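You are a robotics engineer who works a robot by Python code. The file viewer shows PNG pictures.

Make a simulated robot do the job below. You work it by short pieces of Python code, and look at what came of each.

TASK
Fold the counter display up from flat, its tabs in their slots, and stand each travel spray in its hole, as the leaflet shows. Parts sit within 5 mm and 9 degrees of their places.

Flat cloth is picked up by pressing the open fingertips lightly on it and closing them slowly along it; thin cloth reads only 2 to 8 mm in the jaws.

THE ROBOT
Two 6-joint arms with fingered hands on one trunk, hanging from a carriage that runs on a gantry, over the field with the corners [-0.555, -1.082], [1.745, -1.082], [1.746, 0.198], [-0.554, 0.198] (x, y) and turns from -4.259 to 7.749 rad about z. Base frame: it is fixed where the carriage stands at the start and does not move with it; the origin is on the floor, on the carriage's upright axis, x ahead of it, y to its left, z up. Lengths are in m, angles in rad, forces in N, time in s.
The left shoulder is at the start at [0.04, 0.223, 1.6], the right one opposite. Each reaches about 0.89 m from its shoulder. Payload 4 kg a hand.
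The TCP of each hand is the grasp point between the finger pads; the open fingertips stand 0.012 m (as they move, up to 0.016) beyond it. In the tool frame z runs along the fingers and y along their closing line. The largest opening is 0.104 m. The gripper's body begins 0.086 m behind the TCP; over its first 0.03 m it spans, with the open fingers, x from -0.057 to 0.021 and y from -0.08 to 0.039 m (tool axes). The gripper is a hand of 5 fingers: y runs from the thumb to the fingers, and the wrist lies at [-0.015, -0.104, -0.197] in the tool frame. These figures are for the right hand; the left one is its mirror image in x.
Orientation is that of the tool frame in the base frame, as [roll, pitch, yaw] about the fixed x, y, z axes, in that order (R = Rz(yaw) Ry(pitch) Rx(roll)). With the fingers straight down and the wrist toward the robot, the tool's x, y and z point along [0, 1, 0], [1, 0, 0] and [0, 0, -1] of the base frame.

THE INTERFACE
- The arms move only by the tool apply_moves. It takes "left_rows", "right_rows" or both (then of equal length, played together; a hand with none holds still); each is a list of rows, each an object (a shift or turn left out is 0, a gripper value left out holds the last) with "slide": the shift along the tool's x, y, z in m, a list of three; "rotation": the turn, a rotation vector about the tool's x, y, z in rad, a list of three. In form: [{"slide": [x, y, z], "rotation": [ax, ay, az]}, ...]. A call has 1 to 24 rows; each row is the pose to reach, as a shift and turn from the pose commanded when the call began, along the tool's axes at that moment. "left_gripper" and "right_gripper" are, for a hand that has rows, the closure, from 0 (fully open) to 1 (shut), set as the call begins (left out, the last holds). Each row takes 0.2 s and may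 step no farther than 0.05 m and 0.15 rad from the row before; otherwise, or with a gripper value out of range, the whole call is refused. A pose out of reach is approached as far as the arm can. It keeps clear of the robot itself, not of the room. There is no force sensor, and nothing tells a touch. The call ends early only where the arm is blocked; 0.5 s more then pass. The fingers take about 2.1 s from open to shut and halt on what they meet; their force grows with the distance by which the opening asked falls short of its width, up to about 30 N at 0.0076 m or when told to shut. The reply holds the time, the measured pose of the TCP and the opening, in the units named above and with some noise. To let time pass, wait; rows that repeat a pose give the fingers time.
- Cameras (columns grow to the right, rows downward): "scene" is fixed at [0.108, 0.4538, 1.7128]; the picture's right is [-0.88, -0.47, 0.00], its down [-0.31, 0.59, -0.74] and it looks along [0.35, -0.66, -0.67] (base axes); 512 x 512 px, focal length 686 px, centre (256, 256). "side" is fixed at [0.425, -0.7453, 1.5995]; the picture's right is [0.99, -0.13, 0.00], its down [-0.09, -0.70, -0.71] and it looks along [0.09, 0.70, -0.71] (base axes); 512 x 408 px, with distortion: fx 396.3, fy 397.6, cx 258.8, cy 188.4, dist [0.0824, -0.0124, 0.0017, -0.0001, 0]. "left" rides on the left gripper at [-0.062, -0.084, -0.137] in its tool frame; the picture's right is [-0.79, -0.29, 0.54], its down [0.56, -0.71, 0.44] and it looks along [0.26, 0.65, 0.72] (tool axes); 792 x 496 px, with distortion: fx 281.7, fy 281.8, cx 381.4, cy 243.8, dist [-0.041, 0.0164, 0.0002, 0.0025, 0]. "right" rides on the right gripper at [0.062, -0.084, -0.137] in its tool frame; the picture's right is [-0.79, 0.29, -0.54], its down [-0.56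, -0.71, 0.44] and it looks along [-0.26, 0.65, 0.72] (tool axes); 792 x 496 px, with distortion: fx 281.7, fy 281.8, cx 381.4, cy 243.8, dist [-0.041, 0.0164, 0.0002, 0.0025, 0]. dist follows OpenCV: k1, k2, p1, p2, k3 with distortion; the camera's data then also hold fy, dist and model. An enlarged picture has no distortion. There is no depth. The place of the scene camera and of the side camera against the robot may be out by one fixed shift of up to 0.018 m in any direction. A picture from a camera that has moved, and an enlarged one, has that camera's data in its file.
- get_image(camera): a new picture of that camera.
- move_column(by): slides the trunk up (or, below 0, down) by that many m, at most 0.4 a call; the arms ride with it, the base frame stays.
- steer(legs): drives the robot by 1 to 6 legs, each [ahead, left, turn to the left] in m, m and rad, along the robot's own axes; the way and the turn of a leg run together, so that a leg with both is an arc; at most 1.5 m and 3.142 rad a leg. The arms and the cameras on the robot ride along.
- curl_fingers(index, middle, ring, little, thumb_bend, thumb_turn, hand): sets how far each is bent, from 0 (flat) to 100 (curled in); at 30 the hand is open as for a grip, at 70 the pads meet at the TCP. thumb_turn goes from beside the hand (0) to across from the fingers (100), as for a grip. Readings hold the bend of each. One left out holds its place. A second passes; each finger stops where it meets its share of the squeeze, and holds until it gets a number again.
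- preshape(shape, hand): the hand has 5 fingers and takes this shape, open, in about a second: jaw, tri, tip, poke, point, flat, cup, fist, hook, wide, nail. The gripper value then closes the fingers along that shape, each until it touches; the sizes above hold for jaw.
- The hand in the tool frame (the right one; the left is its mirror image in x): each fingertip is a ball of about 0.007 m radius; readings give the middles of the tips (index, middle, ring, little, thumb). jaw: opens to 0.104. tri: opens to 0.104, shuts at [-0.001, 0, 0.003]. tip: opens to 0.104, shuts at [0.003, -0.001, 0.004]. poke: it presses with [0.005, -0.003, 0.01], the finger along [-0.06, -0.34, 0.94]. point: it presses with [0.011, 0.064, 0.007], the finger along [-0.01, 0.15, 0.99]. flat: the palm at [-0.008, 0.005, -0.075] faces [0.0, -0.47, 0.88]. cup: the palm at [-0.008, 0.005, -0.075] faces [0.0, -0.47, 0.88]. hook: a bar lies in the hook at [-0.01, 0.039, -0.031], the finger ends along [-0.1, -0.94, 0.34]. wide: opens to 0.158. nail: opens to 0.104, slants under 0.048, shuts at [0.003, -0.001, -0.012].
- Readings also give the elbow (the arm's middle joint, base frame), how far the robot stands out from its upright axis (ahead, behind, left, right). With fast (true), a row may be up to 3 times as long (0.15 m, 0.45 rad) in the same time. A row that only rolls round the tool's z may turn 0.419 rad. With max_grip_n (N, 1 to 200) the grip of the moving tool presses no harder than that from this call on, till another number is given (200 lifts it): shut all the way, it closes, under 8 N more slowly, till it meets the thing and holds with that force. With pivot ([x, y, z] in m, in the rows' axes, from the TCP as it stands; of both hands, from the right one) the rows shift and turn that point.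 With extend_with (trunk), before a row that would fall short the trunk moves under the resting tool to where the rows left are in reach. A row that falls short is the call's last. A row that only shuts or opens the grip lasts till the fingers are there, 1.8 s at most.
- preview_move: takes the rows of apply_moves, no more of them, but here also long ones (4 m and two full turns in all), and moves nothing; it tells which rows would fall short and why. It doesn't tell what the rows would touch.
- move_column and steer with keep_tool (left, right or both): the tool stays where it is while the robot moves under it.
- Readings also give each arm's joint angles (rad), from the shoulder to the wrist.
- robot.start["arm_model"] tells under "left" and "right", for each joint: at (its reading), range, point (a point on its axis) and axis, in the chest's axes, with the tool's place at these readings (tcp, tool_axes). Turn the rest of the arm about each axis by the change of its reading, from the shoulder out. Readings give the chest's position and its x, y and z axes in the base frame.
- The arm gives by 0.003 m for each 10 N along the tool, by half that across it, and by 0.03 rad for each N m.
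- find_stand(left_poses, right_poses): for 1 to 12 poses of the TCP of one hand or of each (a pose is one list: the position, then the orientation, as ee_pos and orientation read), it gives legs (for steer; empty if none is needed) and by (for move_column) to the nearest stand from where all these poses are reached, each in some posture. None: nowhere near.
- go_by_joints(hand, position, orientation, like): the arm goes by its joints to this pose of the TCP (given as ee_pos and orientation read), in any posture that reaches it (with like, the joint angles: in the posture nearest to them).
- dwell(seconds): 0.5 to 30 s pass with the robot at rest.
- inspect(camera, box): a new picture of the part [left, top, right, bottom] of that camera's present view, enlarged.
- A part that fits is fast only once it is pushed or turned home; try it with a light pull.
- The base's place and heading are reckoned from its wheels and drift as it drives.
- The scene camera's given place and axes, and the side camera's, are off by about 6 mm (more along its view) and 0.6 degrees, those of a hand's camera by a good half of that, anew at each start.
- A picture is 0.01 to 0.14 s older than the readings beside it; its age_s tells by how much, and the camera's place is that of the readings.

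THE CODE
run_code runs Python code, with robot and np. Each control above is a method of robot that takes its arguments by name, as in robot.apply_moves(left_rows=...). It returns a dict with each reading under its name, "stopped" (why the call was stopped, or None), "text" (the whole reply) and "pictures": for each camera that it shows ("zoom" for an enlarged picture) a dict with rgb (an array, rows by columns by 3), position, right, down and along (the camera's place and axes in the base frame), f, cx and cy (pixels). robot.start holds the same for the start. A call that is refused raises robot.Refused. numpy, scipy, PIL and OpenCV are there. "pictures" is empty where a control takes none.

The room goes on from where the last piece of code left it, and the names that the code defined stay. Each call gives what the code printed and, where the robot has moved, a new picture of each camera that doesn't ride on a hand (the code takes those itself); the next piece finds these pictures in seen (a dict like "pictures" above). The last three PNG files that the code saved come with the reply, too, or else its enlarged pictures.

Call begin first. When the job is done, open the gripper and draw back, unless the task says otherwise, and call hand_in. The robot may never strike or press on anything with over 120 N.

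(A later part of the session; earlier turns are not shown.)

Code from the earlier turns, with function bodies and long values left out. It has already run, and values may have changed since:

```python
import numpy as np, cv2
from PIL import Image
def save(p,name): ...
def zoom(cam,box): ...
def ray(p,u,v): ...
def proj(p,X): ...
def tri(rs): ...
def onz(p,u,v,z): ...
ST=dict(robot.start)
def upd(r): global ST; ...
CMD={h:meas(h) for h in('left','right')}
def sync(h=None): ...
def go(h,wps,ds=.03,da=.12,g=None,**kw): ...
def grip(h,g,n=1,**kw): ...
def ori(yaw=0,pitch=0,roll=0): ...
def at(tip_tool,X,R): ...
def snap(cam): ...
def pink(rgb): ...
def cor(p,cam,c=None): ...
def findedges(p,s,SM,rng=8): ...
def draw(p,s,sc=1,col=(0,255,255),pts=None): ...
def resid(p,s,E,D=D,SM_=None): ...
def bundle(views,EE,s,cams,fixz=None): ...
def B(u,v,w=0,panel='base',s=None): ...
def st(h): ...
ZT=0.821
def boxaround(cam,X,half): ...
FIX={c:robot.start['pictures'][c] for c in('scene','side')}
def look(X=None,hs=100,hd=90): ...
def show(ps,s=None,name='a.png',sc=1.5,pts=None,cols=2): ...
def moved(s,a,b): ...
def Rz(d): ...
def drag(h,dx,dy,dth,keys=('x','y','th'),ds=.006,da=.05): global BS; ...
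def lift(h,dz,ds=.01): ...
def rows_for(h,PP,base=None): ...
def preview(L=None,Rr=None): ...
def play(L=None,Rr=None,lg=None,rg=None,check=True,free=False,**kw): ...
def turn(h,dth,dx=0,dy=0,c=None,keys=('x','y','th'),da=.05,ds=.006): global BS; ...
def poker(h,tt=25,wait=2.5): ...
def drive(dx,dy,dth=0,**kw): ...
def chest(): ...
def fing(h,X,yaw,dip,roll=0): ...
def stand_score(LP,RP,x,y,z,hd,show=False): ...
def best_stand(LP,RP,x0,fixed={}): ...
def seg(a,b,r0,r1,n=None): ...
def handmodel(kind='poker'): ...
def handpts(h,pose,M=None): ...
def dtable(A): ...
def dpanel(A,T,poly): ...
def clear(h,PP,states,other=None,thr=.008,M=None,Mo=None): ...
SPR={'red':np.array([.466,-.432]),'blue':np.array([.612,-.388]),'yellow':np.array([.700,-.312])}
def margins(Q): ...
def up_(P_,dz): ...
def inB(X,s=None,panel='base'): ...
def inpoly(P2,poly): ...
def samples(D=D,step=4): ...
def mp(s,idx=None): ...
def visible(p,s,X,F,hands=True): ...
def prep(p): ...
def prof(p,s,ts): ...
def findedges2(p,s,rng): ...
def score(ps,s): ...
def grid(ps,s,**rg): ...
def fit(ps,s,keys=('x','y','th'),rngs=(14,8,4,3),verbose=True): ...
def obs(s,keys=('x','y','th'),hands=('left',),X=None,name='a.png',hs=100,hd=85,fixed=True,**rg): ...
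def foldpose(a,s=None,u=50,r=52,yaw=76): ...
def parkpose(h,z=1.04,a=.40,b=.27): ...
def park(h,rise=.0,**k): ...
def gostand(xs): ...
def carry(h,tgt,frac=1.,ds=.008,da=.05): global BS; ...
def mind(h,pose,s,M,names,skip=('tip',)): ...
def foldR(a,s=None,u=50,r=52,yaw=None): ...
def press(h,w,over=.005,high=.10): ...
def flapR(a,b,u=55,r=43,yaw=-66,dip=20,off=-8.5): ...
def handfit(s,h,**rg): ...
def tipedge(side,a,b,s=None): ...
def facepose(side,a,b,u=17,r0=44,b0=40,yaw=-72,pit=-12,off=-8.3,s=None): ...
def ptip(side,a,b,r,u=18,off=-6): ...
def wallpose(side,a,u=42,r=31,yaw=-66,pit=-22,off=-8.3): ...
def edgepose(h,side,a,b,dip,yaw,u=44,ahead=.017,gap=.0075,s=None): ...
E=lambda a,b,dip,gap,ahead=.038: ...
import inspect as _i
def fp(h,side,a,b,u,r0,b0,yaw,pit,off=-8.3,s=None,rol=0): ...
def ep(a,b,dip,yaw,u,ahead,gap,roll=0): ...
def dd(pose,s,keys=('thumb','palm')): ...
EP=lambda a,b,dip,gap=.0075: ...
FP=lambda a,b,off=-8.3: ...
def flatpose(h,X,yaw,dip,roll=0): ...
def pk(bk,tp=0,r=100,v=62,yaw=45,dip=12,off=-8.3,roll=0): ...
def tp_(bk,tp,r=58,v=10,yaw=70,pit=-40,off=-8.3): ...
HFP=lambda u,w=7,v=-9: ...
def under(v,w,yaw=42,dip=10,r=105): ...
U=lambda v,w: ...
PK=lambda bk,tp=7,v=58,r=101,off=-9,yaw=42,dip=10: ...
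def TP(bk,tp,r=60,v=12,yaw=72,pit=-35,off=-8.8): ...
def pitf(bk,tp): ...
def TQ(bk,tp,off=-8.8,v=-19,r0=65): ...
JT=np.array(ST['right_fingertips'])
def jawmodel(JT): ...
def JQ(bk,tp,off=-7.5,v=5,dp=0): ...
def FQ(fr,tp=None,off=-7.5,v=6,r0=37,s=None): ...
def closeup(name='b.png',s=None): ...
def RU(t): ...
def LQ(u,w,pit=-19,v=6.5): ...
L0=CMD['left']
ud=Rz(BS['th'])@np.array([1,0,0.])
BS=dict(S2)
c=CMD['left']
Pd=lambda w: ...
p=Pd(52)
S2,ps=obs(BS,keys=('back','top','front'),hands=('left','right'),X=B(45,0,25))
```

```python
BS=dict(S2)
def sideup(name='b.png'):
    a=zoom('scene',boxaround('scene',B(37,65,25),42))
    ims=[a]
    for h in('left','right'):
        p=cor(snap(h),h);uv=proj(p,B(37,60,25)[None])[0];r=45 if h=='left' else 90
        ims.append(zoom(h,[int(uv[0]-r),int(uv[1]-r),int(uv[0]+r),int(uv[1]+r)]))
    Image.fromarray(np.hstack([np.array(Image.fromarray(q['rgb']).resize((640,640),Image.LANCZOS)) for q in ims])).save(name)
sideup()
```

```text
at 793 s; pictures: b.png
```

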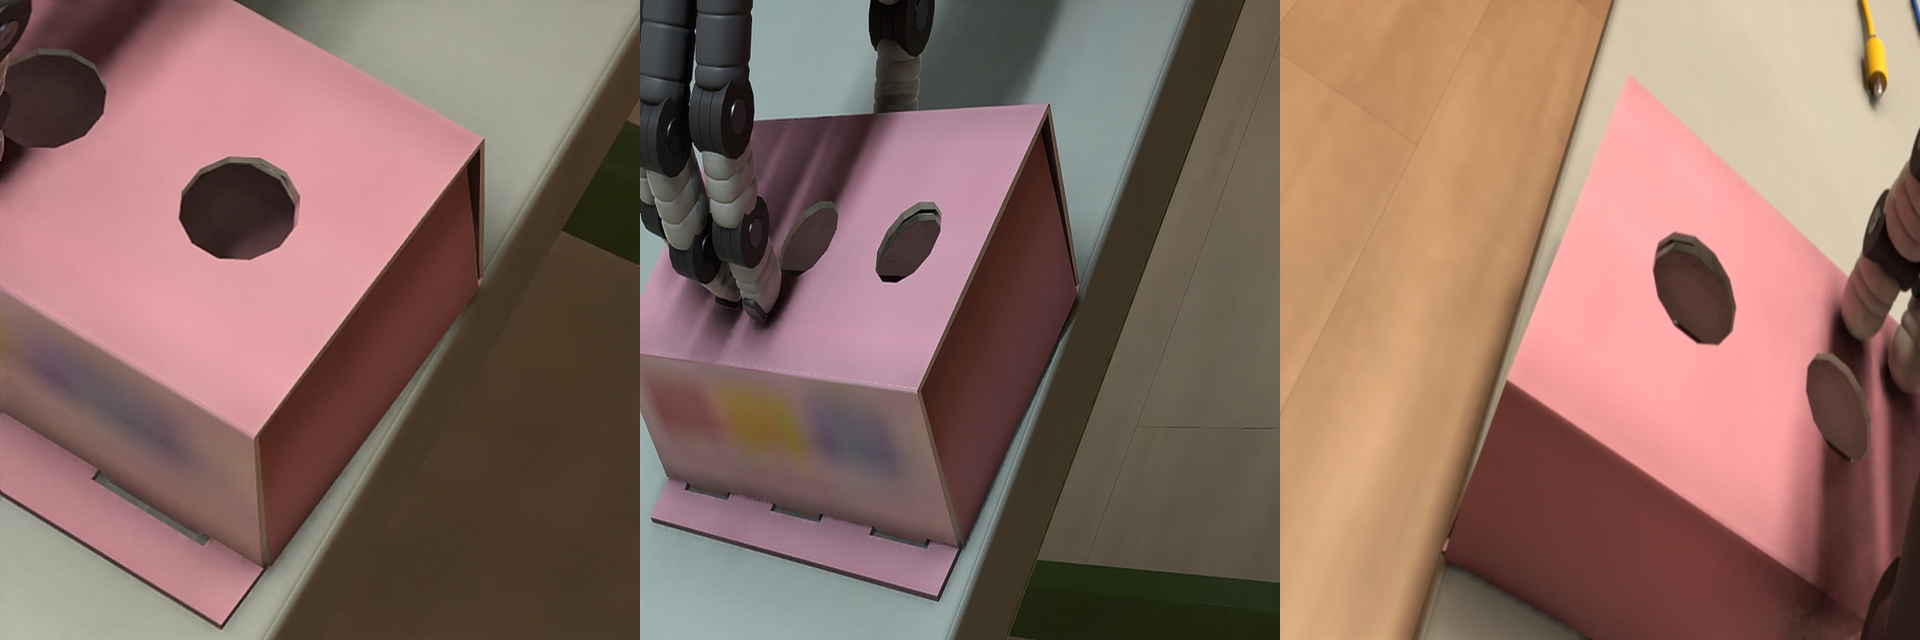

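```python
ps=drag('right',.045,0,0,ds=.004)
c=CMD['right'];ud=Rz(BS['th'])@np.array([1,0,0.])
go('right',[(c[0]+[0,0,.006],c[1]),(c[0]+[0,0,.016]-.003*ud,c[1])],ds=.002)
go('right',[(c[0]+[0,0,.06]-.01*ud,c[1]),(c[0]+[-.02,-.07,.14],ori(70,-8))],ds=.015,free=True)
S2,ps=obs(BS,keys=('back','top','front'),hands=('left','right'),X=B(45,0,25));BS=dict(S2)
```

```text
cmd [ 0.5027 -0.047   0.8655] d [-0.2  0.6  3. ] rot [ 2. -5.  4.] tipz [874.7 874.7 879.5 890.9 855.1] loc [[9.1, 34.2, 4.0], [-10.1, 35.8, 4.6], [0.4, -36.8, 2.7]]
{'x': 0.4879, 'y': -0.065, 'z': 0.8223, 'th': 83.9, 'wL': 93.9, 'fL': 89.2, 'wR': 88.9, 'fR': 85.4, 'back': 88.0, 'top': 93.3, 'front': 88.1} n [268, 126] med 0.4
 slip -8.0 1.2 -0.9
{'x': 0.4881, 'y': -0.0652, 'z': 0.8223, 'th': 83.9, 'wL': 93.9, 'fL': 89.2, 'wR': 88.9, 'fR': 85.4, 'back': 87.9, 'top': 93.2, 'front': 88.0} n [301, 256, 337, 266] med 0.54
at 801 s; pictures: scene, side, a.png
```

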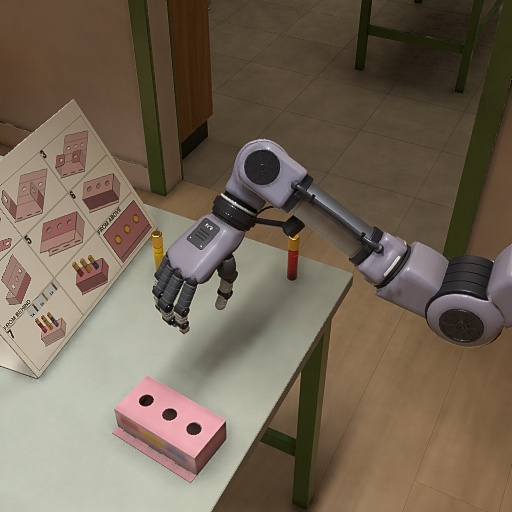

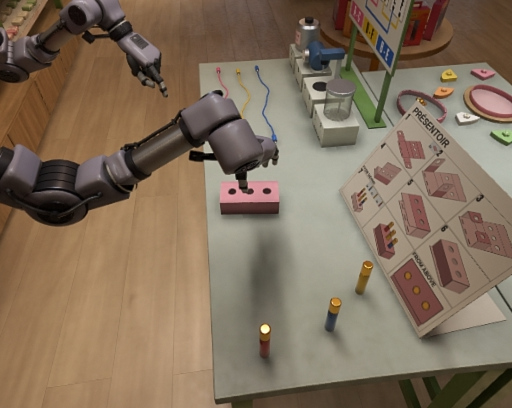

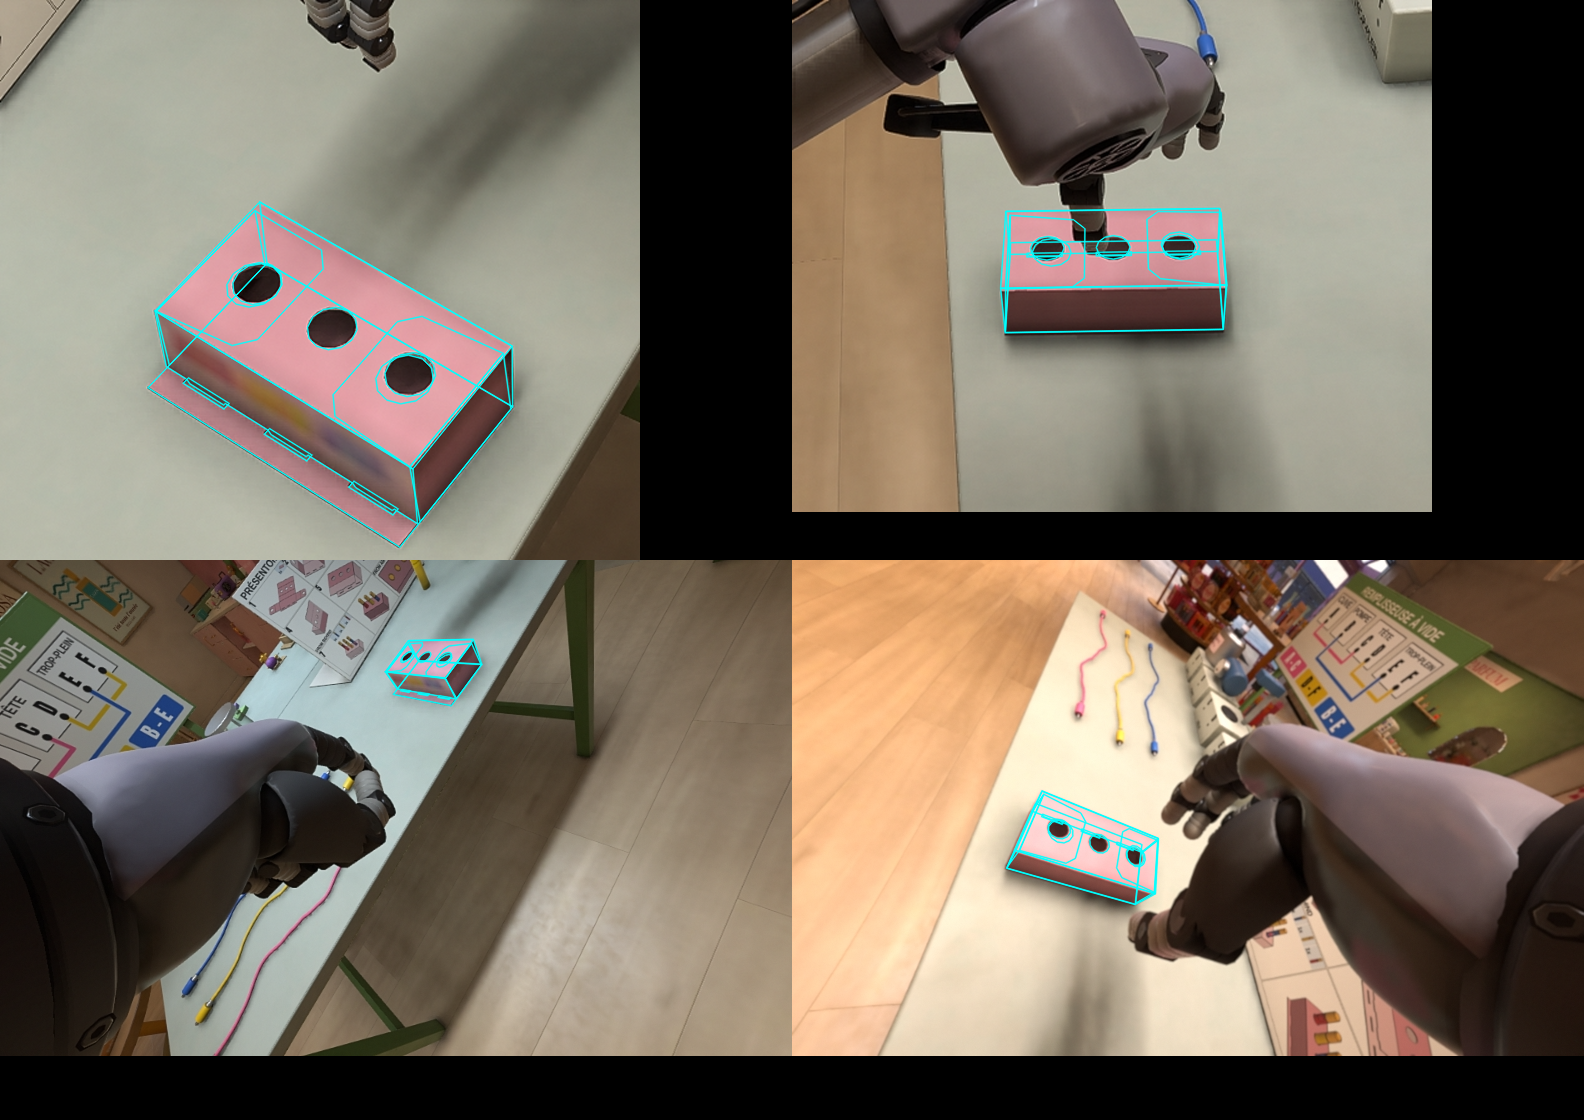

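```python
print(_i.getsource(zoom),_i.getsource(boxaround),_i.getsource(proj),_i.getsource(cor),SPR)
go('right',[(np.array([.30,-.30,1.05]),ori(40,0))],free=True)
ims=[]
for cam,hs in(('scene',40),('side',32)):
    row=[]
    for n,X in SPR.items():
        p=cor(zoom(cam,boxaround(cam,np.r_[X[:2],ZT+.046],hs)),cam);row.append(np.array(Image.fromarray(p['rgb']).resize((512,512))))
    ims.append(np.hstack(row))
Image.fromarray(np.vstack(ims)).save('b.png')
```

```text
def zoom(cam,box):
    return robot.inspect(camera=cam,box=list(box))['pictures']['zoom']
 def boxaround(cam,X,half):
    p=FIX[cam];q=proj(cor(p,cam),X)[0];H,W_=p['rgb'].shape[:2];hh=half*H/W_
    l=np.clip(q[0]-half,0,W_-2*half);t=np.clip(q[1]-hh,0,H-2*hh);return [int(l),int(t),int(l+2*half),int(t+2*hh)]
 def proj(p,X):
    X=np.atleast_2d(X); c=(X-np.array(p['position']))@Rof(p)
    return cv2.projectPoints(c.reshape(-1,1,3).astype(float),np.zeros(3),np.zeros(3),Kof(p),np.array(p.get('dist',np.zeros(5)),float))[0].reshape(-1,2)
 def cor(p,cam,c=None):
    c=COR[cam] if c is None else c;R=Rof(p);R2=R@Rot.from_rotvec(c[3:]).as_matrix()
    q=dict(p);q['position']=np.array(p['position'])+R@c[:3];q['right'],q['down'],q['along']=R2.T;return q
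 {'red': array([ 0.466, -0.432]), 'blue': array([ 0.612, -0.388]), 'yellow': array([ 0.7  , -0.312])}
at 803 s; pictures: scene, side, b.png
```

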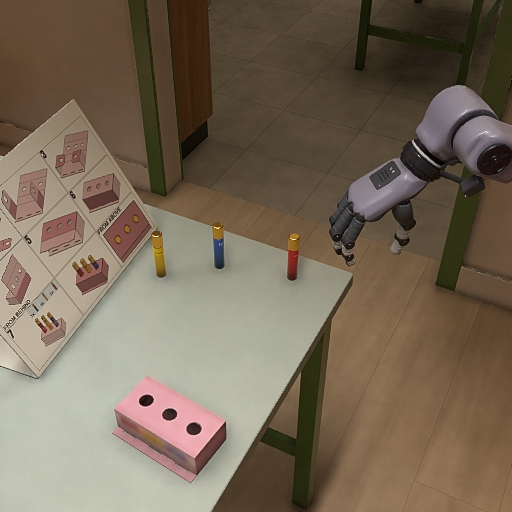

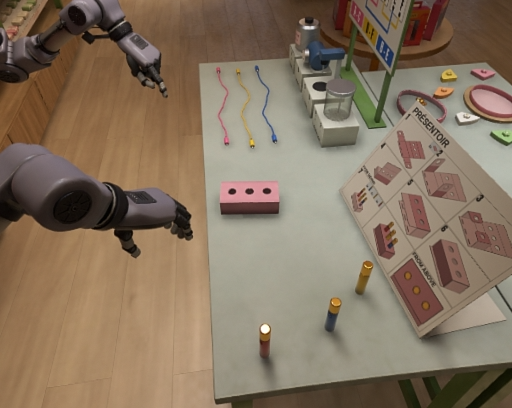

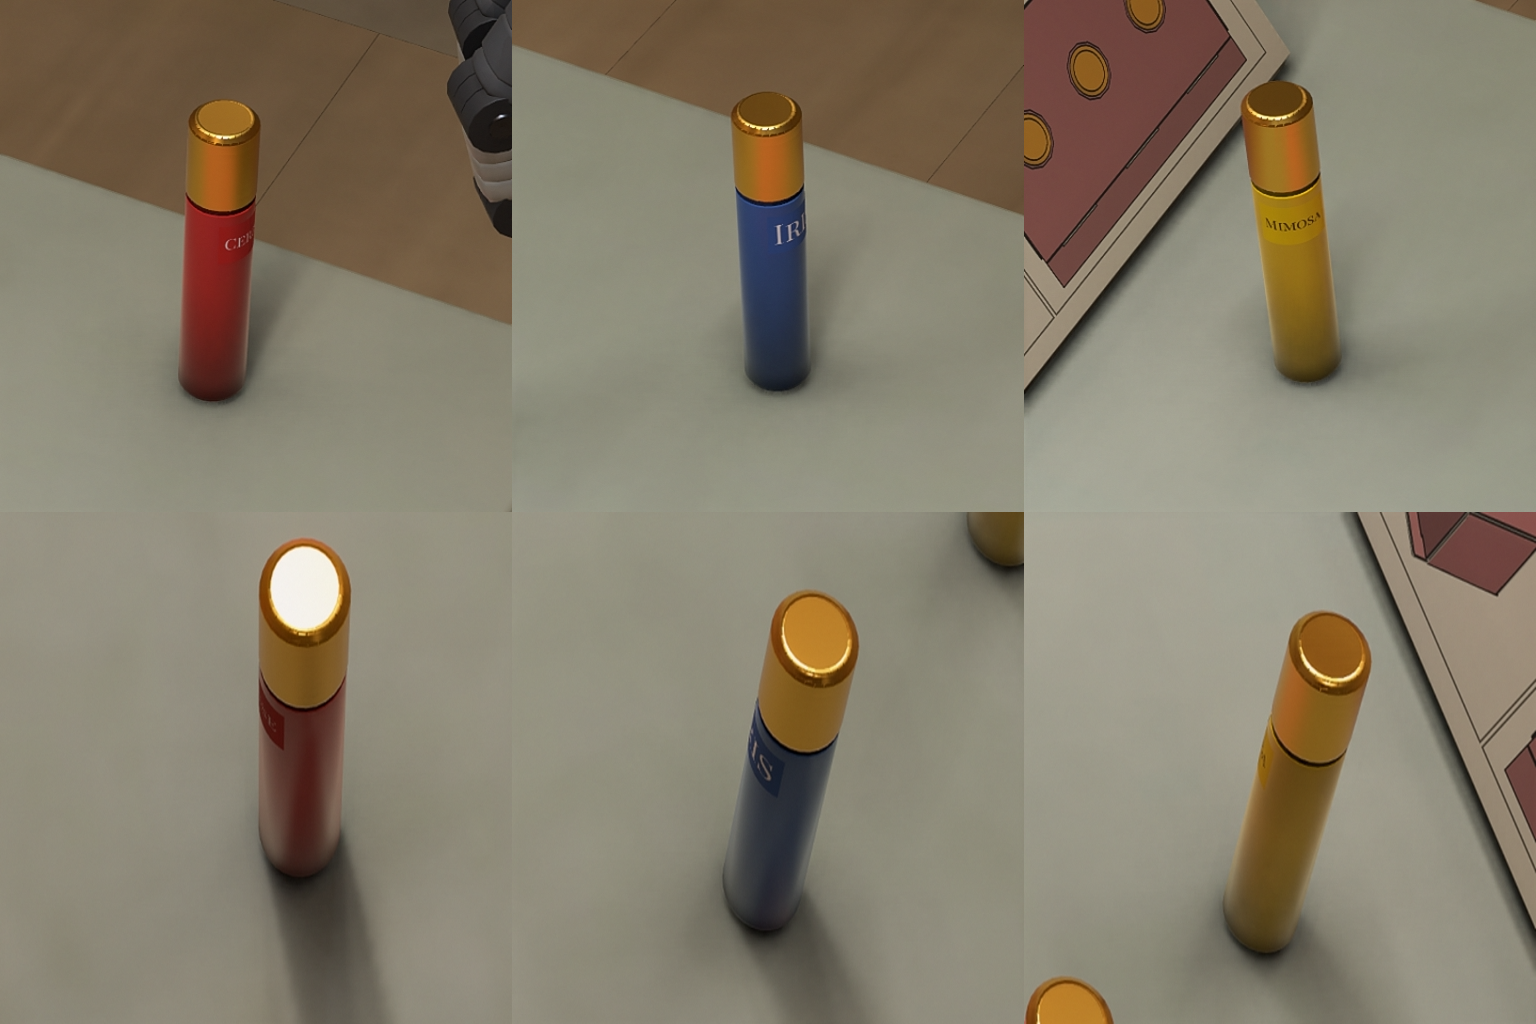

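```python
ims=[]
for cam,bx in(('scene',[25,285,85,350]),('scene',[65,245,120,300]),('side',[412,196,448,236]),('side',[402,140,432,172])):
    ims.append(np.array(Image.fromarray(zoom(cam,bx)['rgb']).resize((640,640),Image.LANCZOS)))
for cam,bx in(('side',[368,210,408,265]),('side',[345,180,385,215])):
    ims.append(np.array(Image.fromarray(zoom(cam,bx)['rgb']).resize((640,640),Image.LANCZOS)))
Image.fromarray(np.vstack([np.hstack([ims[0],ims[1]]),np.hstack([ims[4],ims[5]])])).save('b.png')
```

```text
at 803 s; pictures: b.png
```

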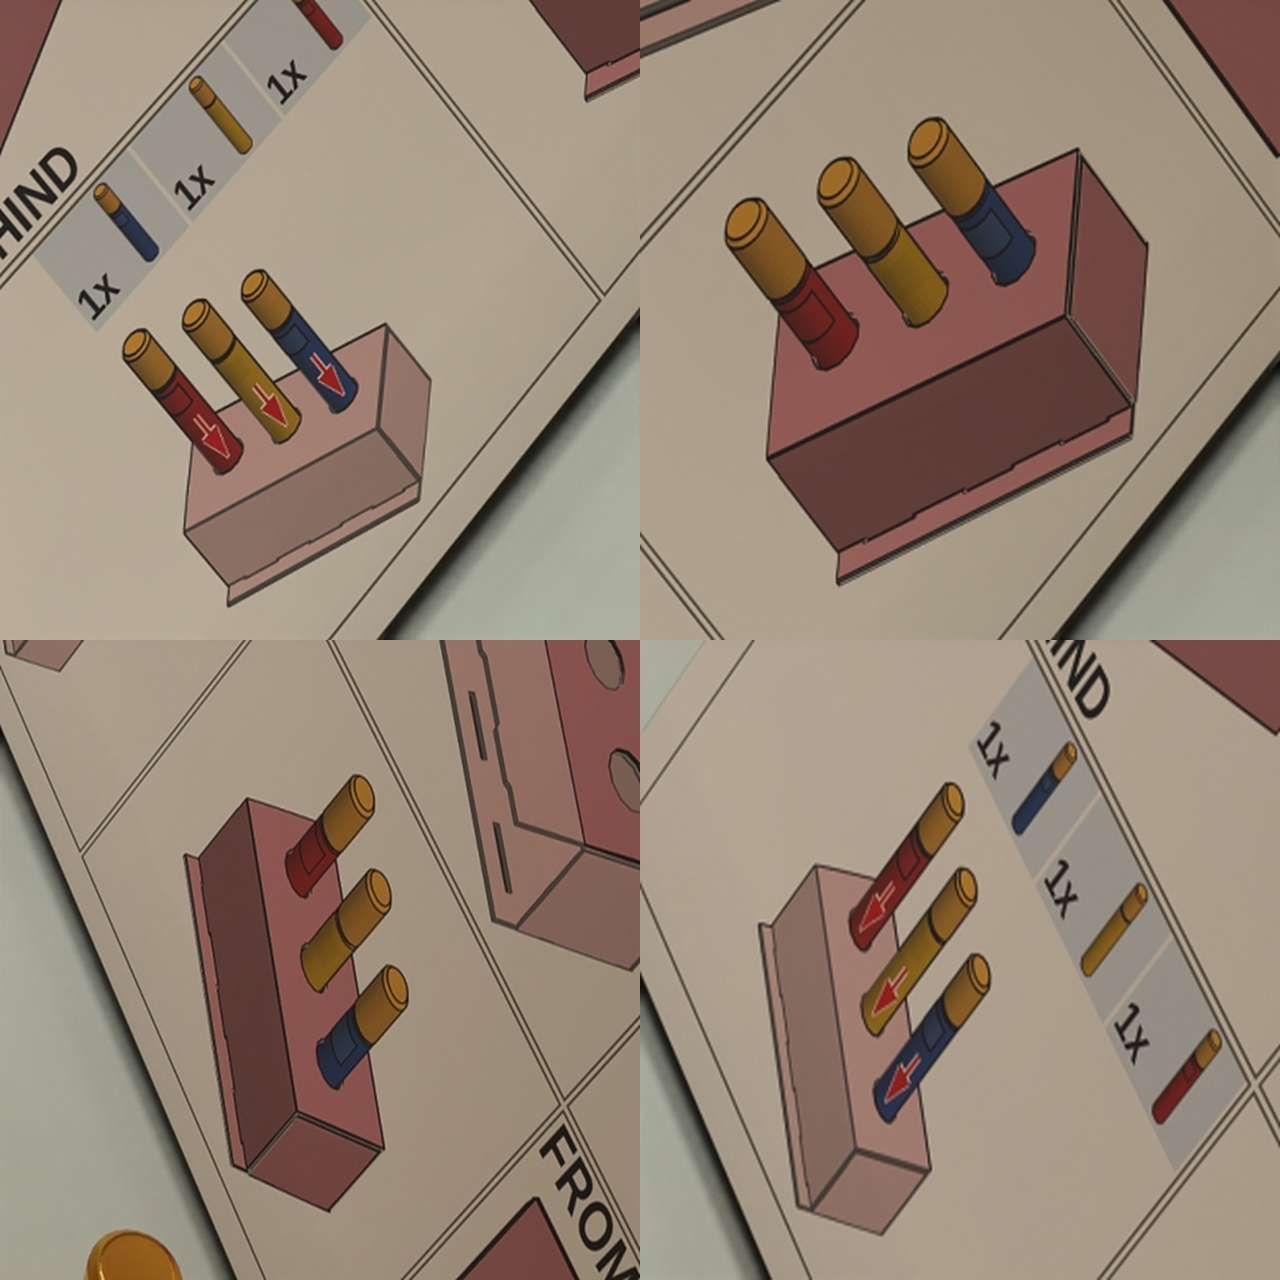

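```python
from scipy.optimize import least_squares
from scipy.ndimage import map_coordinates,gaussian_filter
CR,CH=.0095,.093
def axis_of(c): a=np.array([c[3],c[4],1.]);return a/np.linalg.norm(a)
def sil(p,c,R,hs):
    "silhouette points of cylinder c=[x,y,z,tx,ty] at heights hs; returns 3D pts and outward dirs"
    a=axis_of(c);P=[];N=[]
    for h in hs:
        C=np.array(c[:3])+a*h;d=np.array(p['position'])-C;d-=a*(d@a);L=np.linalg.norm(d);d/=L;e=np.cross(a,d);k=R/L
        for sg in(1,-1): n=d*k+sg*e*np.sqrt(1-k*k);P.append(C+R*n);N.append(n)
    return np.array(P),np.array(N)
def edges(p,P,N,rng):
    im=p.setdefault('_g',None)
    if im is None: im=p['_g']=gaussian_filter(p['rgb'].astype(float),(1,1,0))
    q=proj(p,P);n=proj(p,P+N*.001)-q;sc=np.linalg.norm(n,axis=1);n/=sc[:,None];out=[]
    for i in range(len(P)):
        t=np.arange(-rng*sc[i],rng*sc[i]+.01,.5);xy=q[i]+t[:,None]*n[i]
        if xy.min()<2 or xy[:,0].max()>im.shape[1]-3 or xy[:,1].max()>im.shape[0]-3: continue
        v=np.stack([map_coordinates(im[...,k],[xy[:,1],xy[:,0]],order=1) for k in range(3)],1)
        w=np.c_[v.mean(1)*.6,v[:,0]-v[:,1],v[:,2]-v[:,1]];g=np.linalg.norm(np.gradient(w,axis=0),axis=1);j=g.argmax()
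        if g[j]>1.2 and 0<j<len(t)-1: out.append((i,xy[j],n[i],sc[i]))
    return out
def cylfit(ps,c,free=(0,1),R=None,hs=np.r_[np.linspace(.008,.058,14),np.linspace(.069,.087,6)],rngs=(7,3,1.5),fitR=False):
    c=np.array(c,float);R=CR if R is None else R;free=list(free)
    for rng in rngs:
        Es=[edges(p,*sil(p,c,R,hs),rng) for p in ps]
        def res(x):
            cc=c.copy();cc[free]=x[:len(free)];RR=x[-1] if fitR else R;r=[]
            for p,E in zip(ps,Es):
                q=proj(p,sil(p,cc,RR,hs)[0]);r+=[(q[i]-xy)@n/sc for i,xy,n,sc in E]
            return np.array(r)
        o=least_squares(res,np.r_[c[free],[R] if fitR else []],loss='cauchy',f_scale=max(.3,rng/5),x_scale=.001,diff_step=None)
        c[free]=o.x[:len(free)];R=o.x[-1] if fitR else R
    print('cyl',c.round(4),'R',round(R*1000,2),'n',[len(E) for E in Es],'med',np.median(np.abs(o.fun)).round(2));return c,R
def cyldraw(p,c,R=None,H=None,size=512):
    R=CR if R is None else R;H=CH if H is None else H;a=axis_of(c);e1=np.cross(a,[0,1,0]);e1/=np.linalg.norm(e1);e2=np.cross(a,e1);im=p['rgb'].copy()
    t=np.linspace(0,2*np.pi,40)
    for h,r in((0,R),(H,R-.002)): cv2.polylines(im,[np.round(proj(p,np.array(c[:3])+a*h+r*(np.cos(t)[:,None]*e1+np.sin(t)[:,None]*e2))*16).astype(np.int32)],False,(0,255,255),1,cv2.LINE_AA,4)
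    P,_=sil(p,c,R,[0,H-.002]);q=np.round(proj(p,P)*16).astype(np.int32)
    for k in(0,1): cv2.line(im,tuple(map(int,q[k])),tuple(map(int,q[k+2])),(0,255,255),1,cv2.LINE_AA,4)
    o=np.zeros((size,size,3),np.uint8);s=size/max(im.shape[:2]);im=cv2.resize(im,None,fx=s,fy=s);o[:im.shape[0],:im.shape[1]]=im[:size,:size];return o
def unwrap(p,c,h0=.04,h1=.07,R=None):
    R=CR if R is None else R;a=axis_of(c);e1=np.array([1.,0,0])-a*a[0];e1/=np.linalg.norm(e1);e2=np.cross(a,e1)
    az=np.radians(np.arange(0,360,.25));hs=np.linspace(h1,h0,240);n=np.cos(az)[:,None]*e1+np.sin(az)[:,None]*e2
    P=np.array(c[:3])+hs[:,None,None]*a+R*n[None];q=proj(p,P.reshape(-1,3)).reshape(len(hs),len(az),2).astype(np.float32)
    im=cv2.remap(p['rgb'],q[...,0],q[...,1],cv2.INTER_CUBIC);d=np.array(p['position'])-P;vis=(d*n[None]).sum(2)/np.linalg.norm(d,axis=2)>.08;im[~vis]=0
    for t in range(0,360,10):
        cv2.line(im,(t*4,0),(t*4,8 if t%30 else 16),(255,255,255),1)
        if t%30==0: cv2.putText(im,str(t),(t*4+2,28),0,.45,(255,255,255),1)
    return im
def zoomat(cam,X,half):
    if cam in('scene','side'): return cor(zoom(cam,boxaround(cam,X,half)),cam)
    p=cor(snap(cam),cam);q=proj(p,X)[0];hh=half*496/792
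    l=np.clip(q[0]-half,0,792-2*half);t=np.clip(q[1]-hh,0,496-2*hh)
    return cor(zoom(cam,[int(l),int(t),int(l+2*half),int(t+2*hh)]),cam)
CY={};rows=[];uw=[]
for n,X in SPR.items():
    Xm=np.r_[X[:2],ZT+.046];pp=[zoomat('scene',Xm,40),zoomat('side',Xm,34)]
    c,R=cylfit(pp,[X[0],X[1],ZT,0,0],fitR=True);CY[n]=c;rows.append(np.vstack([cyldraw(p,c,R) for p in pp]));uw.append(np.maximum(unwrap(pp[0],c,R=R),unwrap(pp[1],c,R=R)))
Image.fromarray(np.hstack(rows)).save('a.png');Image.fromarray(np.vstack(uw)).save('b.png')
```

```text
cyl [ 0.466  -0.4262  0.821   0.      0.    ] R 5.68 n [8, 4] med 0.12
cyl [ 0.6138 -0.3902  0.821   0.      0.    ] R 9.89 n [40, 39] med 0.16
cyl [ 0.7001 -0.3182  0.821   0.      0.    ] R 9.92 n [40, 40] med 0.09
at 803 s; pictures: a.png, b.png
```

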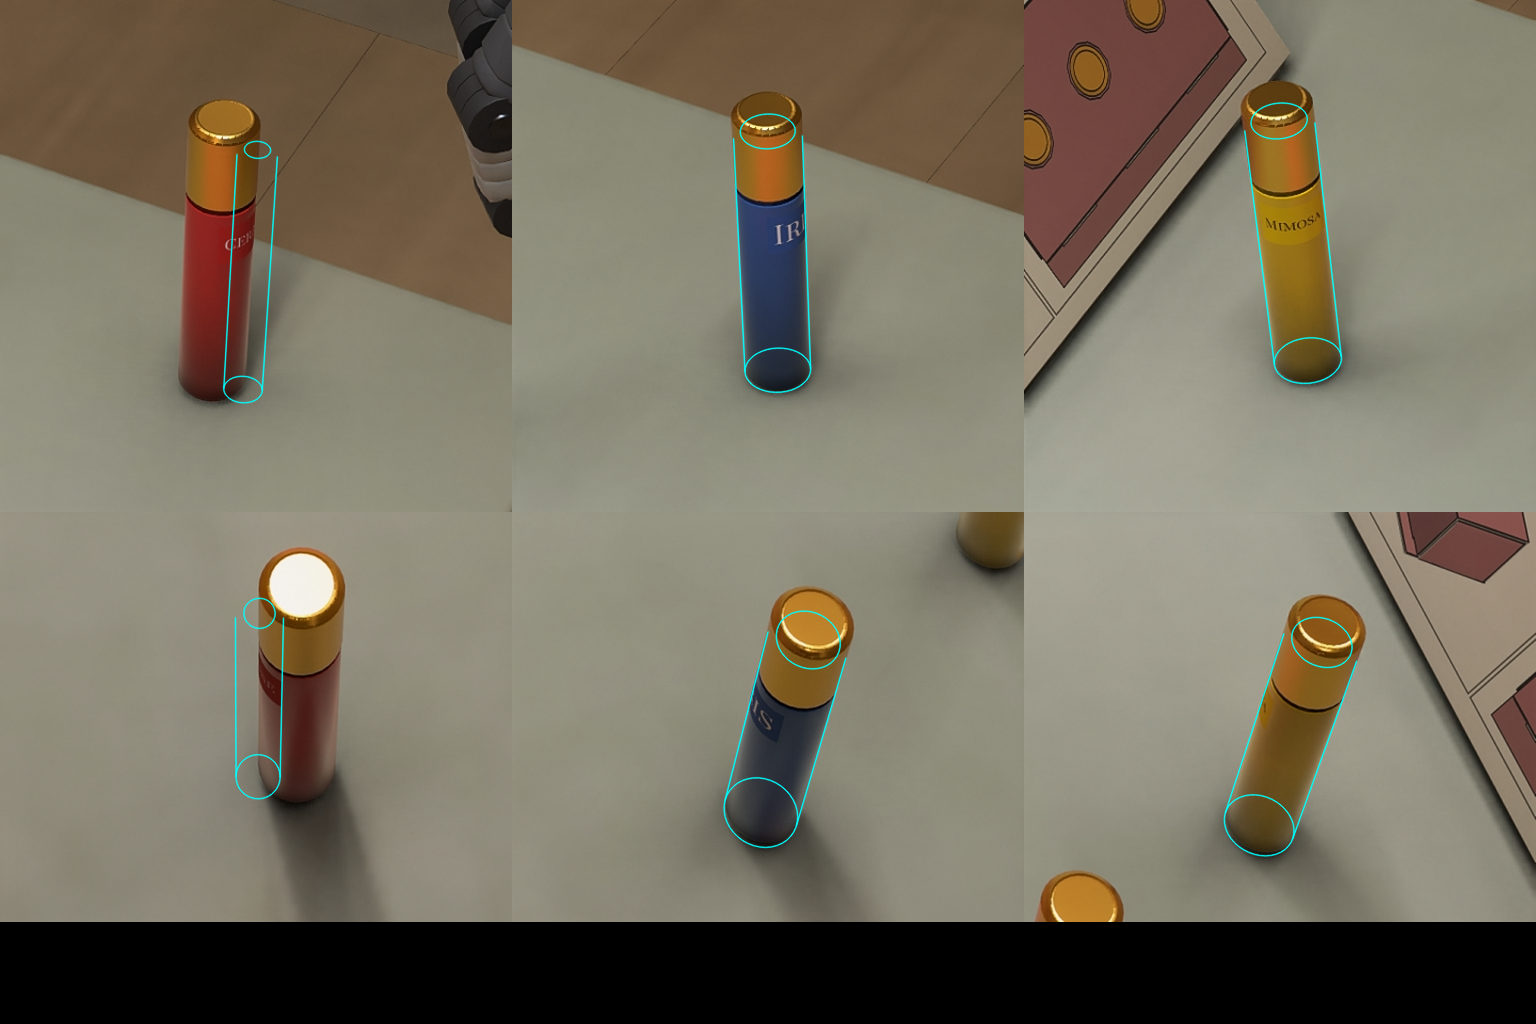

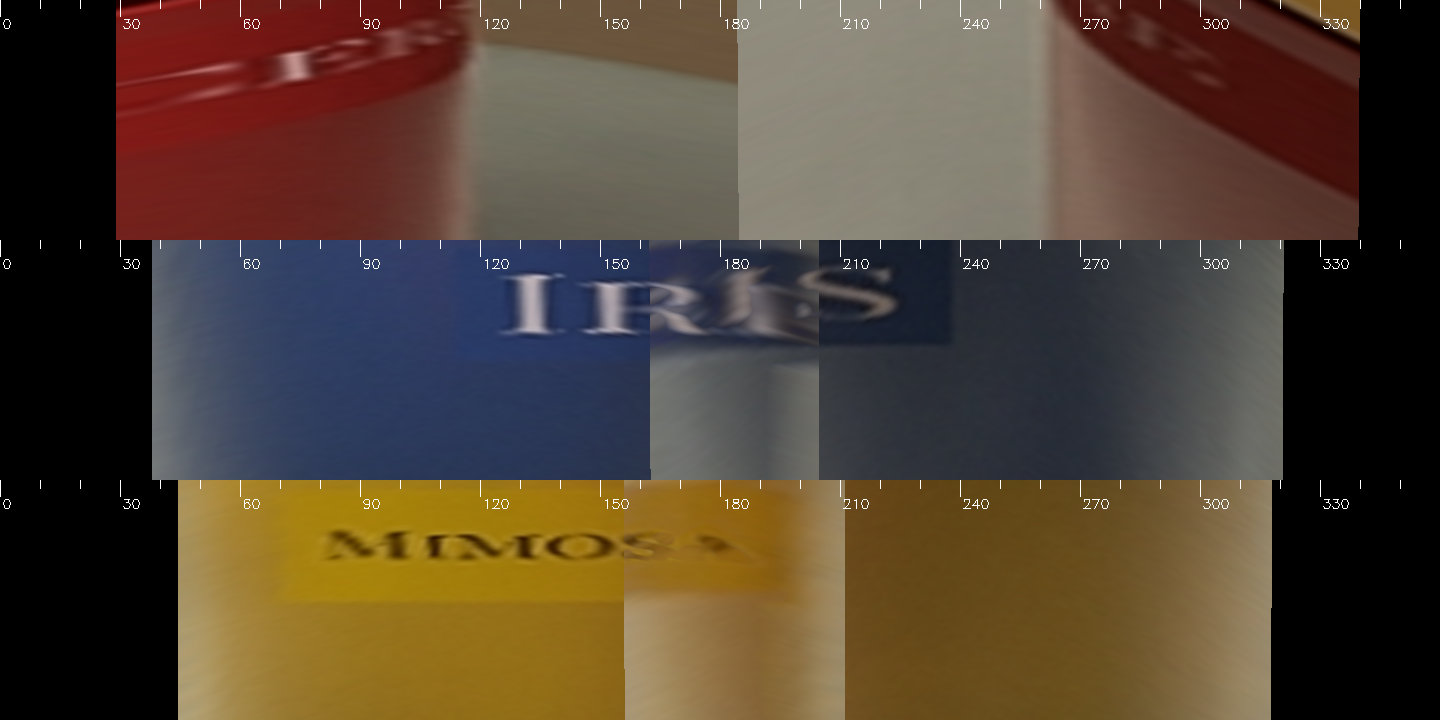

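```python
CR,CH=.0099,.100
rows=[];uw=[]
for n,X in (('red',(.4752,-.434)),('blue',CY['blue'][:2]),('yellow',CY['yellow'][:2])):
    Xm=np.r_[X[:2],ZT+.05];pp=[zoomat('scene',Xm,40),zoomat('side',Xm,34)]
    c,R=cylfit(pp,[X[0],X[1],ZT,0,0],rngs=(4,2,1.5));CY[n]=c;rows.append(np.vstack([cyldraw(p,c,R) for p in pp]));uw.append(np.maximum(unwrap(pp[0],c,.045,.075),unwrap(pp[1],c,.045,.075)))
    SPR[n]=c[:2].copy()
Image.fromarray(np.hstack(rows)).save('a.png');Image.fromarray(np.vstack(uw)).save('b.png')
pS,pD=cor(FIX['scene'],'scene'),cor(FIX['side'],'side')
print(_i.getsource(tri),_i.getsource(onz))
print('leaflet BR',onz(pS,(158,235),ZT),onz(pD,(421,337),ZT),'BL',onz(pS,(37,378),ZT),onz(pD,(340,190),ZT))
```

```text
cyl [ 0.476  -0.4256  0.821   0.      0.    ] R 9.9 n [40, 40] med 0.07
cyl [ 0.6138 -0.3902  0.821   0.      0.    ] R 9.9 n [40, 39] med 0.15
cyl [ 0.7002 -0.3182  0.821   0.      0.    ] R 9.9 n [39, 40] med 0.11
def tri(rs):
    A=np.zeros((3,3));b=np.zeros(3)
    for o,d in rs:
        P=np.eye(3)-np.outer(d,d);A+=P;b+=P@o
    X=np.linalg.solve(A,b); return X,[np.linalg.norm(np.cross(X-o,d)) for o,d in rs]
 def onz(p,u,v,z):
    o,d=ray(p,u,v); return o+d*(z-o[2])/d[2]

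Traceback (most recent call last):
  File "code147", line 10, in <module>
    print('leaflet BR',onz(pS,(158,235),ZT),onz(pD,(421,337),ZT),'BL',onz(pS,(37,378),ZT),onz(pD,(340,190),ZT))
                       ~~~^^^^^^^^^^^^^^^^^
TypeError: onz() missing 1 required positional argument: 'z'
at 803 s; pictures: a.png, b.png
```

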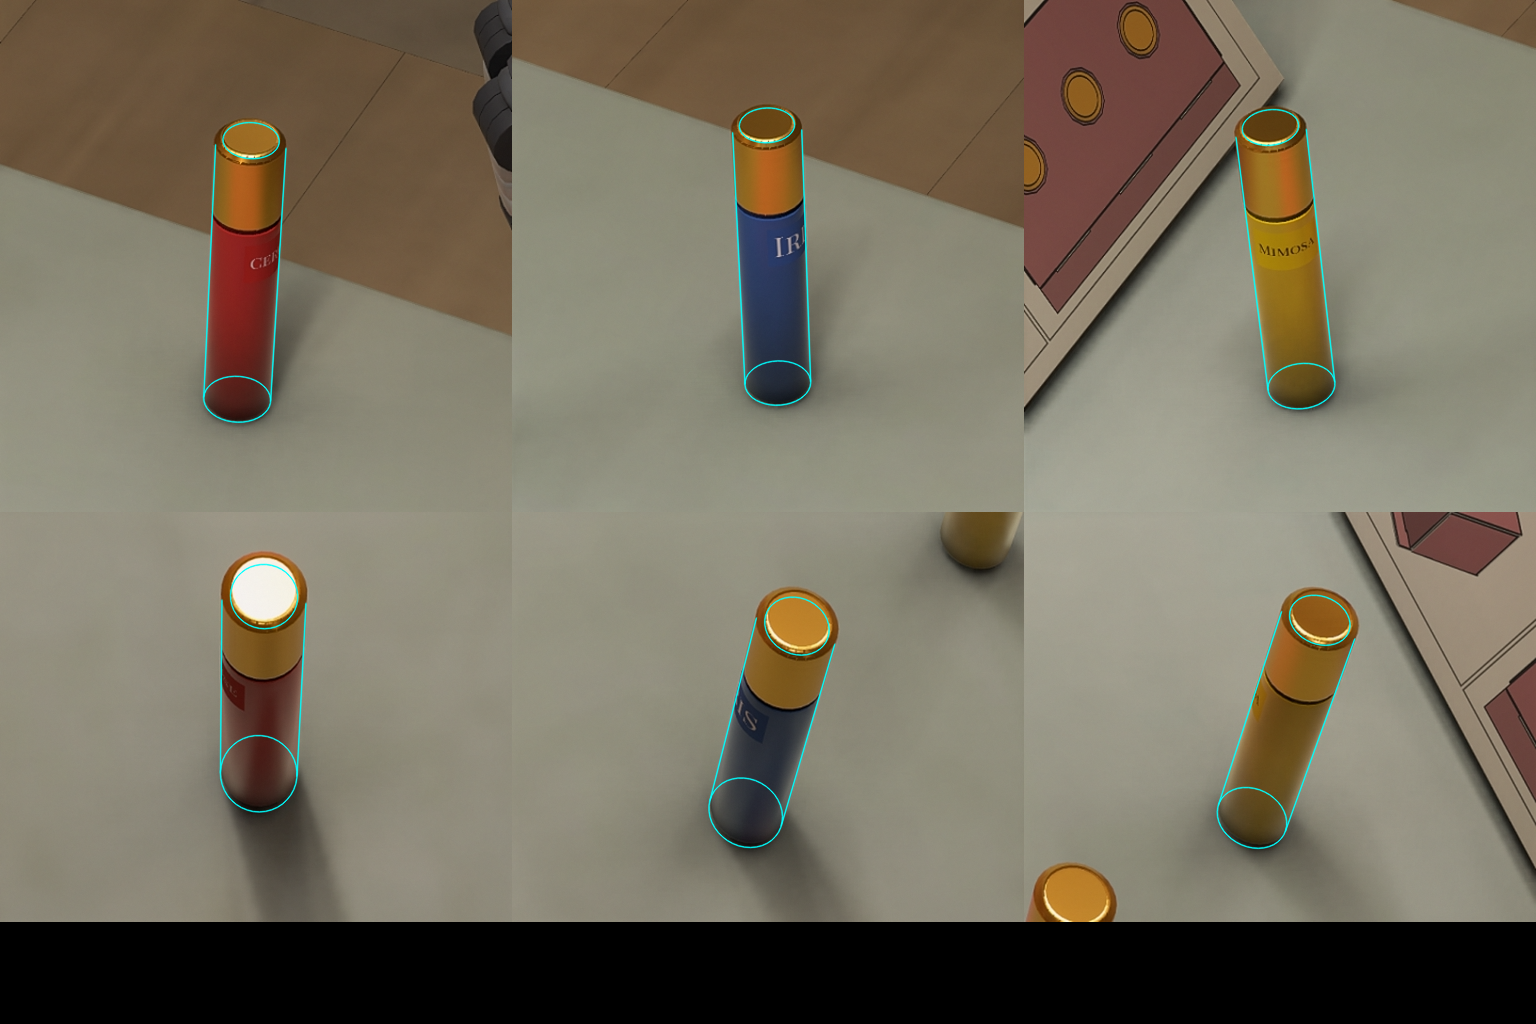

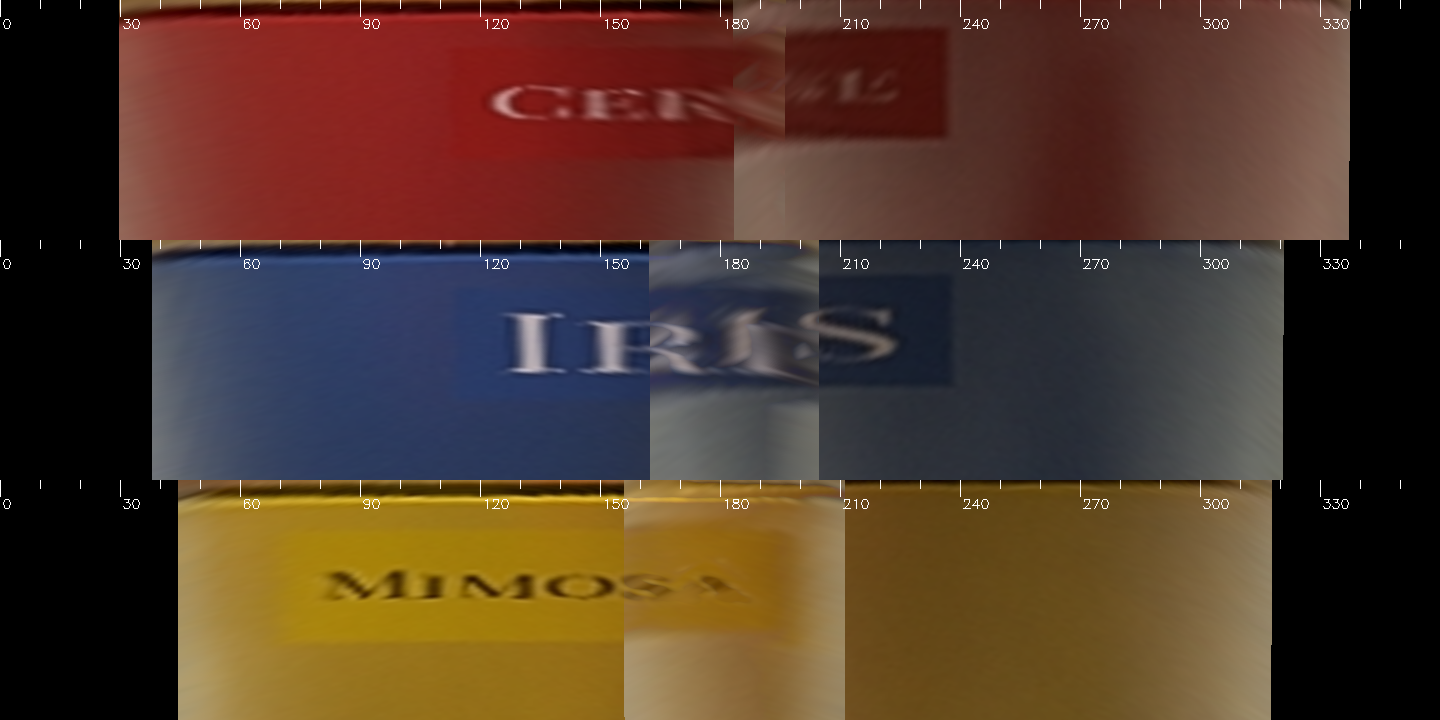

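```python
CH=.1005;LAZ={'red':175.,'blue':175.5,'yellow':132.5}
BR=(onz(pS,158,235,ZT)+onz(pD,421,337,ZT))/2;BL=(onz(pS,37,378,ZT)+onz(pD,340,190,ZT))/2
print('BR',onz(pS,158,235,ZT),onz(pD,421,337,ZT),'BL',onz(pS,37,378,ZT),onz(pD,340,190,ZT))
o,d=ray(pS,74,100);e=(BL-BR)/np.linalg.norm(BL-BR);TR=o+d*((BR-o)@e)/(d@e);print('TR',TR)
nL=np.cross(TR-BR,e);nL/=np.linalg.norm(nL);nL*=np.sign(nL[2]);print('normal',nL)
ZG=ZT+.088
def pickp(n,dz=0): return (np.r_[CY[n][:2],ZG+dz],ori(LAZ[n]-180,0))
def holeX(n,s=None): return B(-84,{'blue':45,'yellow':0,'red':-45}[n],0,'top',BS if s is None else s)
def placep(n,dz=0): return (np.r_[holeX(n)[:2],ZG+.002+dz],ori(BS['th']-180,0))
print([holeX(n) for n in CY])
xp=best_stand([pickp(n,dz) for n in CY for dz in(0,.1)],[],[0.1,-0.65,1.5,15])
xq=best_stand([placep(n,dz) for n in ('red','blue') for dz in(0,.12)],[],[-0.03,-0.05,1.5,-25])
xa=best_stand([placep(n,dz) for n in ('red','blue') for dz in(0,.1)]+[pickp(n,dz) for n in CY for dz in(0,.1)],[],[0.05,-0.4,1.5,0])
```

```text
BR [ 0.77  -0.413  0.821] [ 0.7894 -0.4288  0.821 ] BL [ 0.7437 -0.0164  0.821 ] [ 0.7444 -0.0113  0.821 ]
TR [ 0.9221 -0.4084  1.0892]
normal [-0.8791 -0.077   0.4704]
[array([ 0.5367, -0.0344,  0.868 ]), array([ 0.4472, -0.0247,  0.868 ]), array([ 0.4919, -0.0295,  0.868 ])]
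   left [-0.5  -0.01  0.    1.72  0.09 -0.57 -0.15] 0.0
   left [-0.59 -0.01  0.    2.1   0.06 -0.86 -0.12] 0.0
   left [-0.13  0.08  0.    1.44  0.16 -0.67 -0.14] 0.0
   left [-0.19  0.11  0.    1.82  0.14 -0.98 -0.06] 0.0
   left [ 0.42  0.32  0.    0.75  1.   -0.99 -1.4 ] 0.0
   left [ 0.23  0.41  0.    1.33  0.93 -1.21 -1.02] 0.0
stand [ 0.1949 -0.6839  1.5635 -0.1257] score 1.000003764467397
   left [ 0.32  0.21  0.    1.17  0.84 -1.34 -1.39] 0.0
   left [ 0.26  0.29  0.    1.61  0.89 -1.6  -1.1 ] 0.0
   left [ 0.02  0.19  0.    1.56  0.8  -1.36 -1.28] 0.0
   left [-0.    0.28  0.    1.95  0.87 -1.6  -0.99] 0.0
stand [ -0.0272  -0.057    1.5091 -26.8105] score 1.0094409026383055
   left [ 0.74  0.77  0.    0.38  1.08 -1.7  -2.21] 0.0013
   left [ 0.41  0.98  0.    1.05  1.5  -1.82 -1.76] 0.0
   left [-0.03  1.04  0.    1.17  1.72 -1.53 -1.9 ] 0.0
   left [-0.37  1.47  0.    1.4   2.21 -1.31 -1.86] 0.0
   left [-0.15 -0.31  0.    1.94 -0.33 -1.12  0.03] 0.0
   left [-0.04 -0.4   0.    2.17 -0.39 -1.44 -0.1 ] 0.0022
   left [ 0.2  -0.04  0.    1.56 -0.14 -1.12  0.16] 0.0
   left [ 0.28 -0.05  0.    1.79 -0.14 -1.43  0.12] 0.0
   left [ 0.57  0.3   0.    1.06  0.71 -1.18 -0.82] 0.0
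   left [ 0.57  0.35  0.    1.35  0.7  -1.41 -0.64] 0.0
stand [  0.0151  -0.5282   1.4022 -13.1258] score -1.1118175571530704
at 803 s; pictures: none, as the robot has not moved
```

```python
print('posts',onz(pS,450,288,0),onz(pS,160,195,0),onz(pS,303,505,0))
ZC=1.54
print(stand_score([pickp(n,dz) for n in CY for dz in(0,.13)],[],.18,-.684,ZC,0),stand_score([placep(n,dz) for n in ('red','blue') for dz in(0,.13)],[],-.02,-.057,ZC,-27))
upd(robot.preshape(shape='tri',hand='left'));upd(robot.dwell(seconds=1.5))
upd(robot.move_column(by=float(ZC-ST['chest position'][2])));sync()
grip('left',.6,n=8,max_grip_n=8);upd(robot.dwell(seconds=1))
print(ST['left_grip_width'],(np.array(ST['left_fingertips'])*1000).round(1),ST['left_bend'])
park('right',z=1.15,a=.33);st('right');st('left')
p=snap('right');save(p,'a.png') if 0 else Image.fromarray(np.hstack([snap('left')['rgb'],p['rgb']])).save('a.png')
```

```text
posts [ 0.2897 -1.4387  0.    ] [ 1.516  -1.4259  0.    ] [ 0.4141 -0.4384  0.    ]
0.4864789660969038 1.1465981744264009
0.0407 [[ -8.6  27.3   4.4]
 [ 10.4  27.3   4.4]
 [ 26.   -6.7 -54.7]
 [ 42.7  -9.2 -61.5]
 [  0.3 -28.7   2.5]] [54.0, 54.0, 95.0, 96.0, 55.0, 100.0]
cmd [ 0.2069 -0.2634  1.1506] d [-0.8 -0.3  1. ] rot [-2.  2. -1.] tipz [1147.5 1146.9 1151.8 1163.6 1149. ] loc [[9.1, 34.2, 4.0], [-10.1, 35.8, 4.6], [0.4, -36.8, 2.7]]
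cmd [0.2433 0.2812 1.1876] d [ 0.2 -0.3  0.5] rot [0. 0. 0.] tipz [1183.8 1183.7 1242.7 1249.4 1185.5] loc [[-8.6, 27.3, 4.4], [10.4, 27.3, 4.4], [0.3, -28.7, 2.5]]
at 814 s; pictures: scene, side, a.png
```

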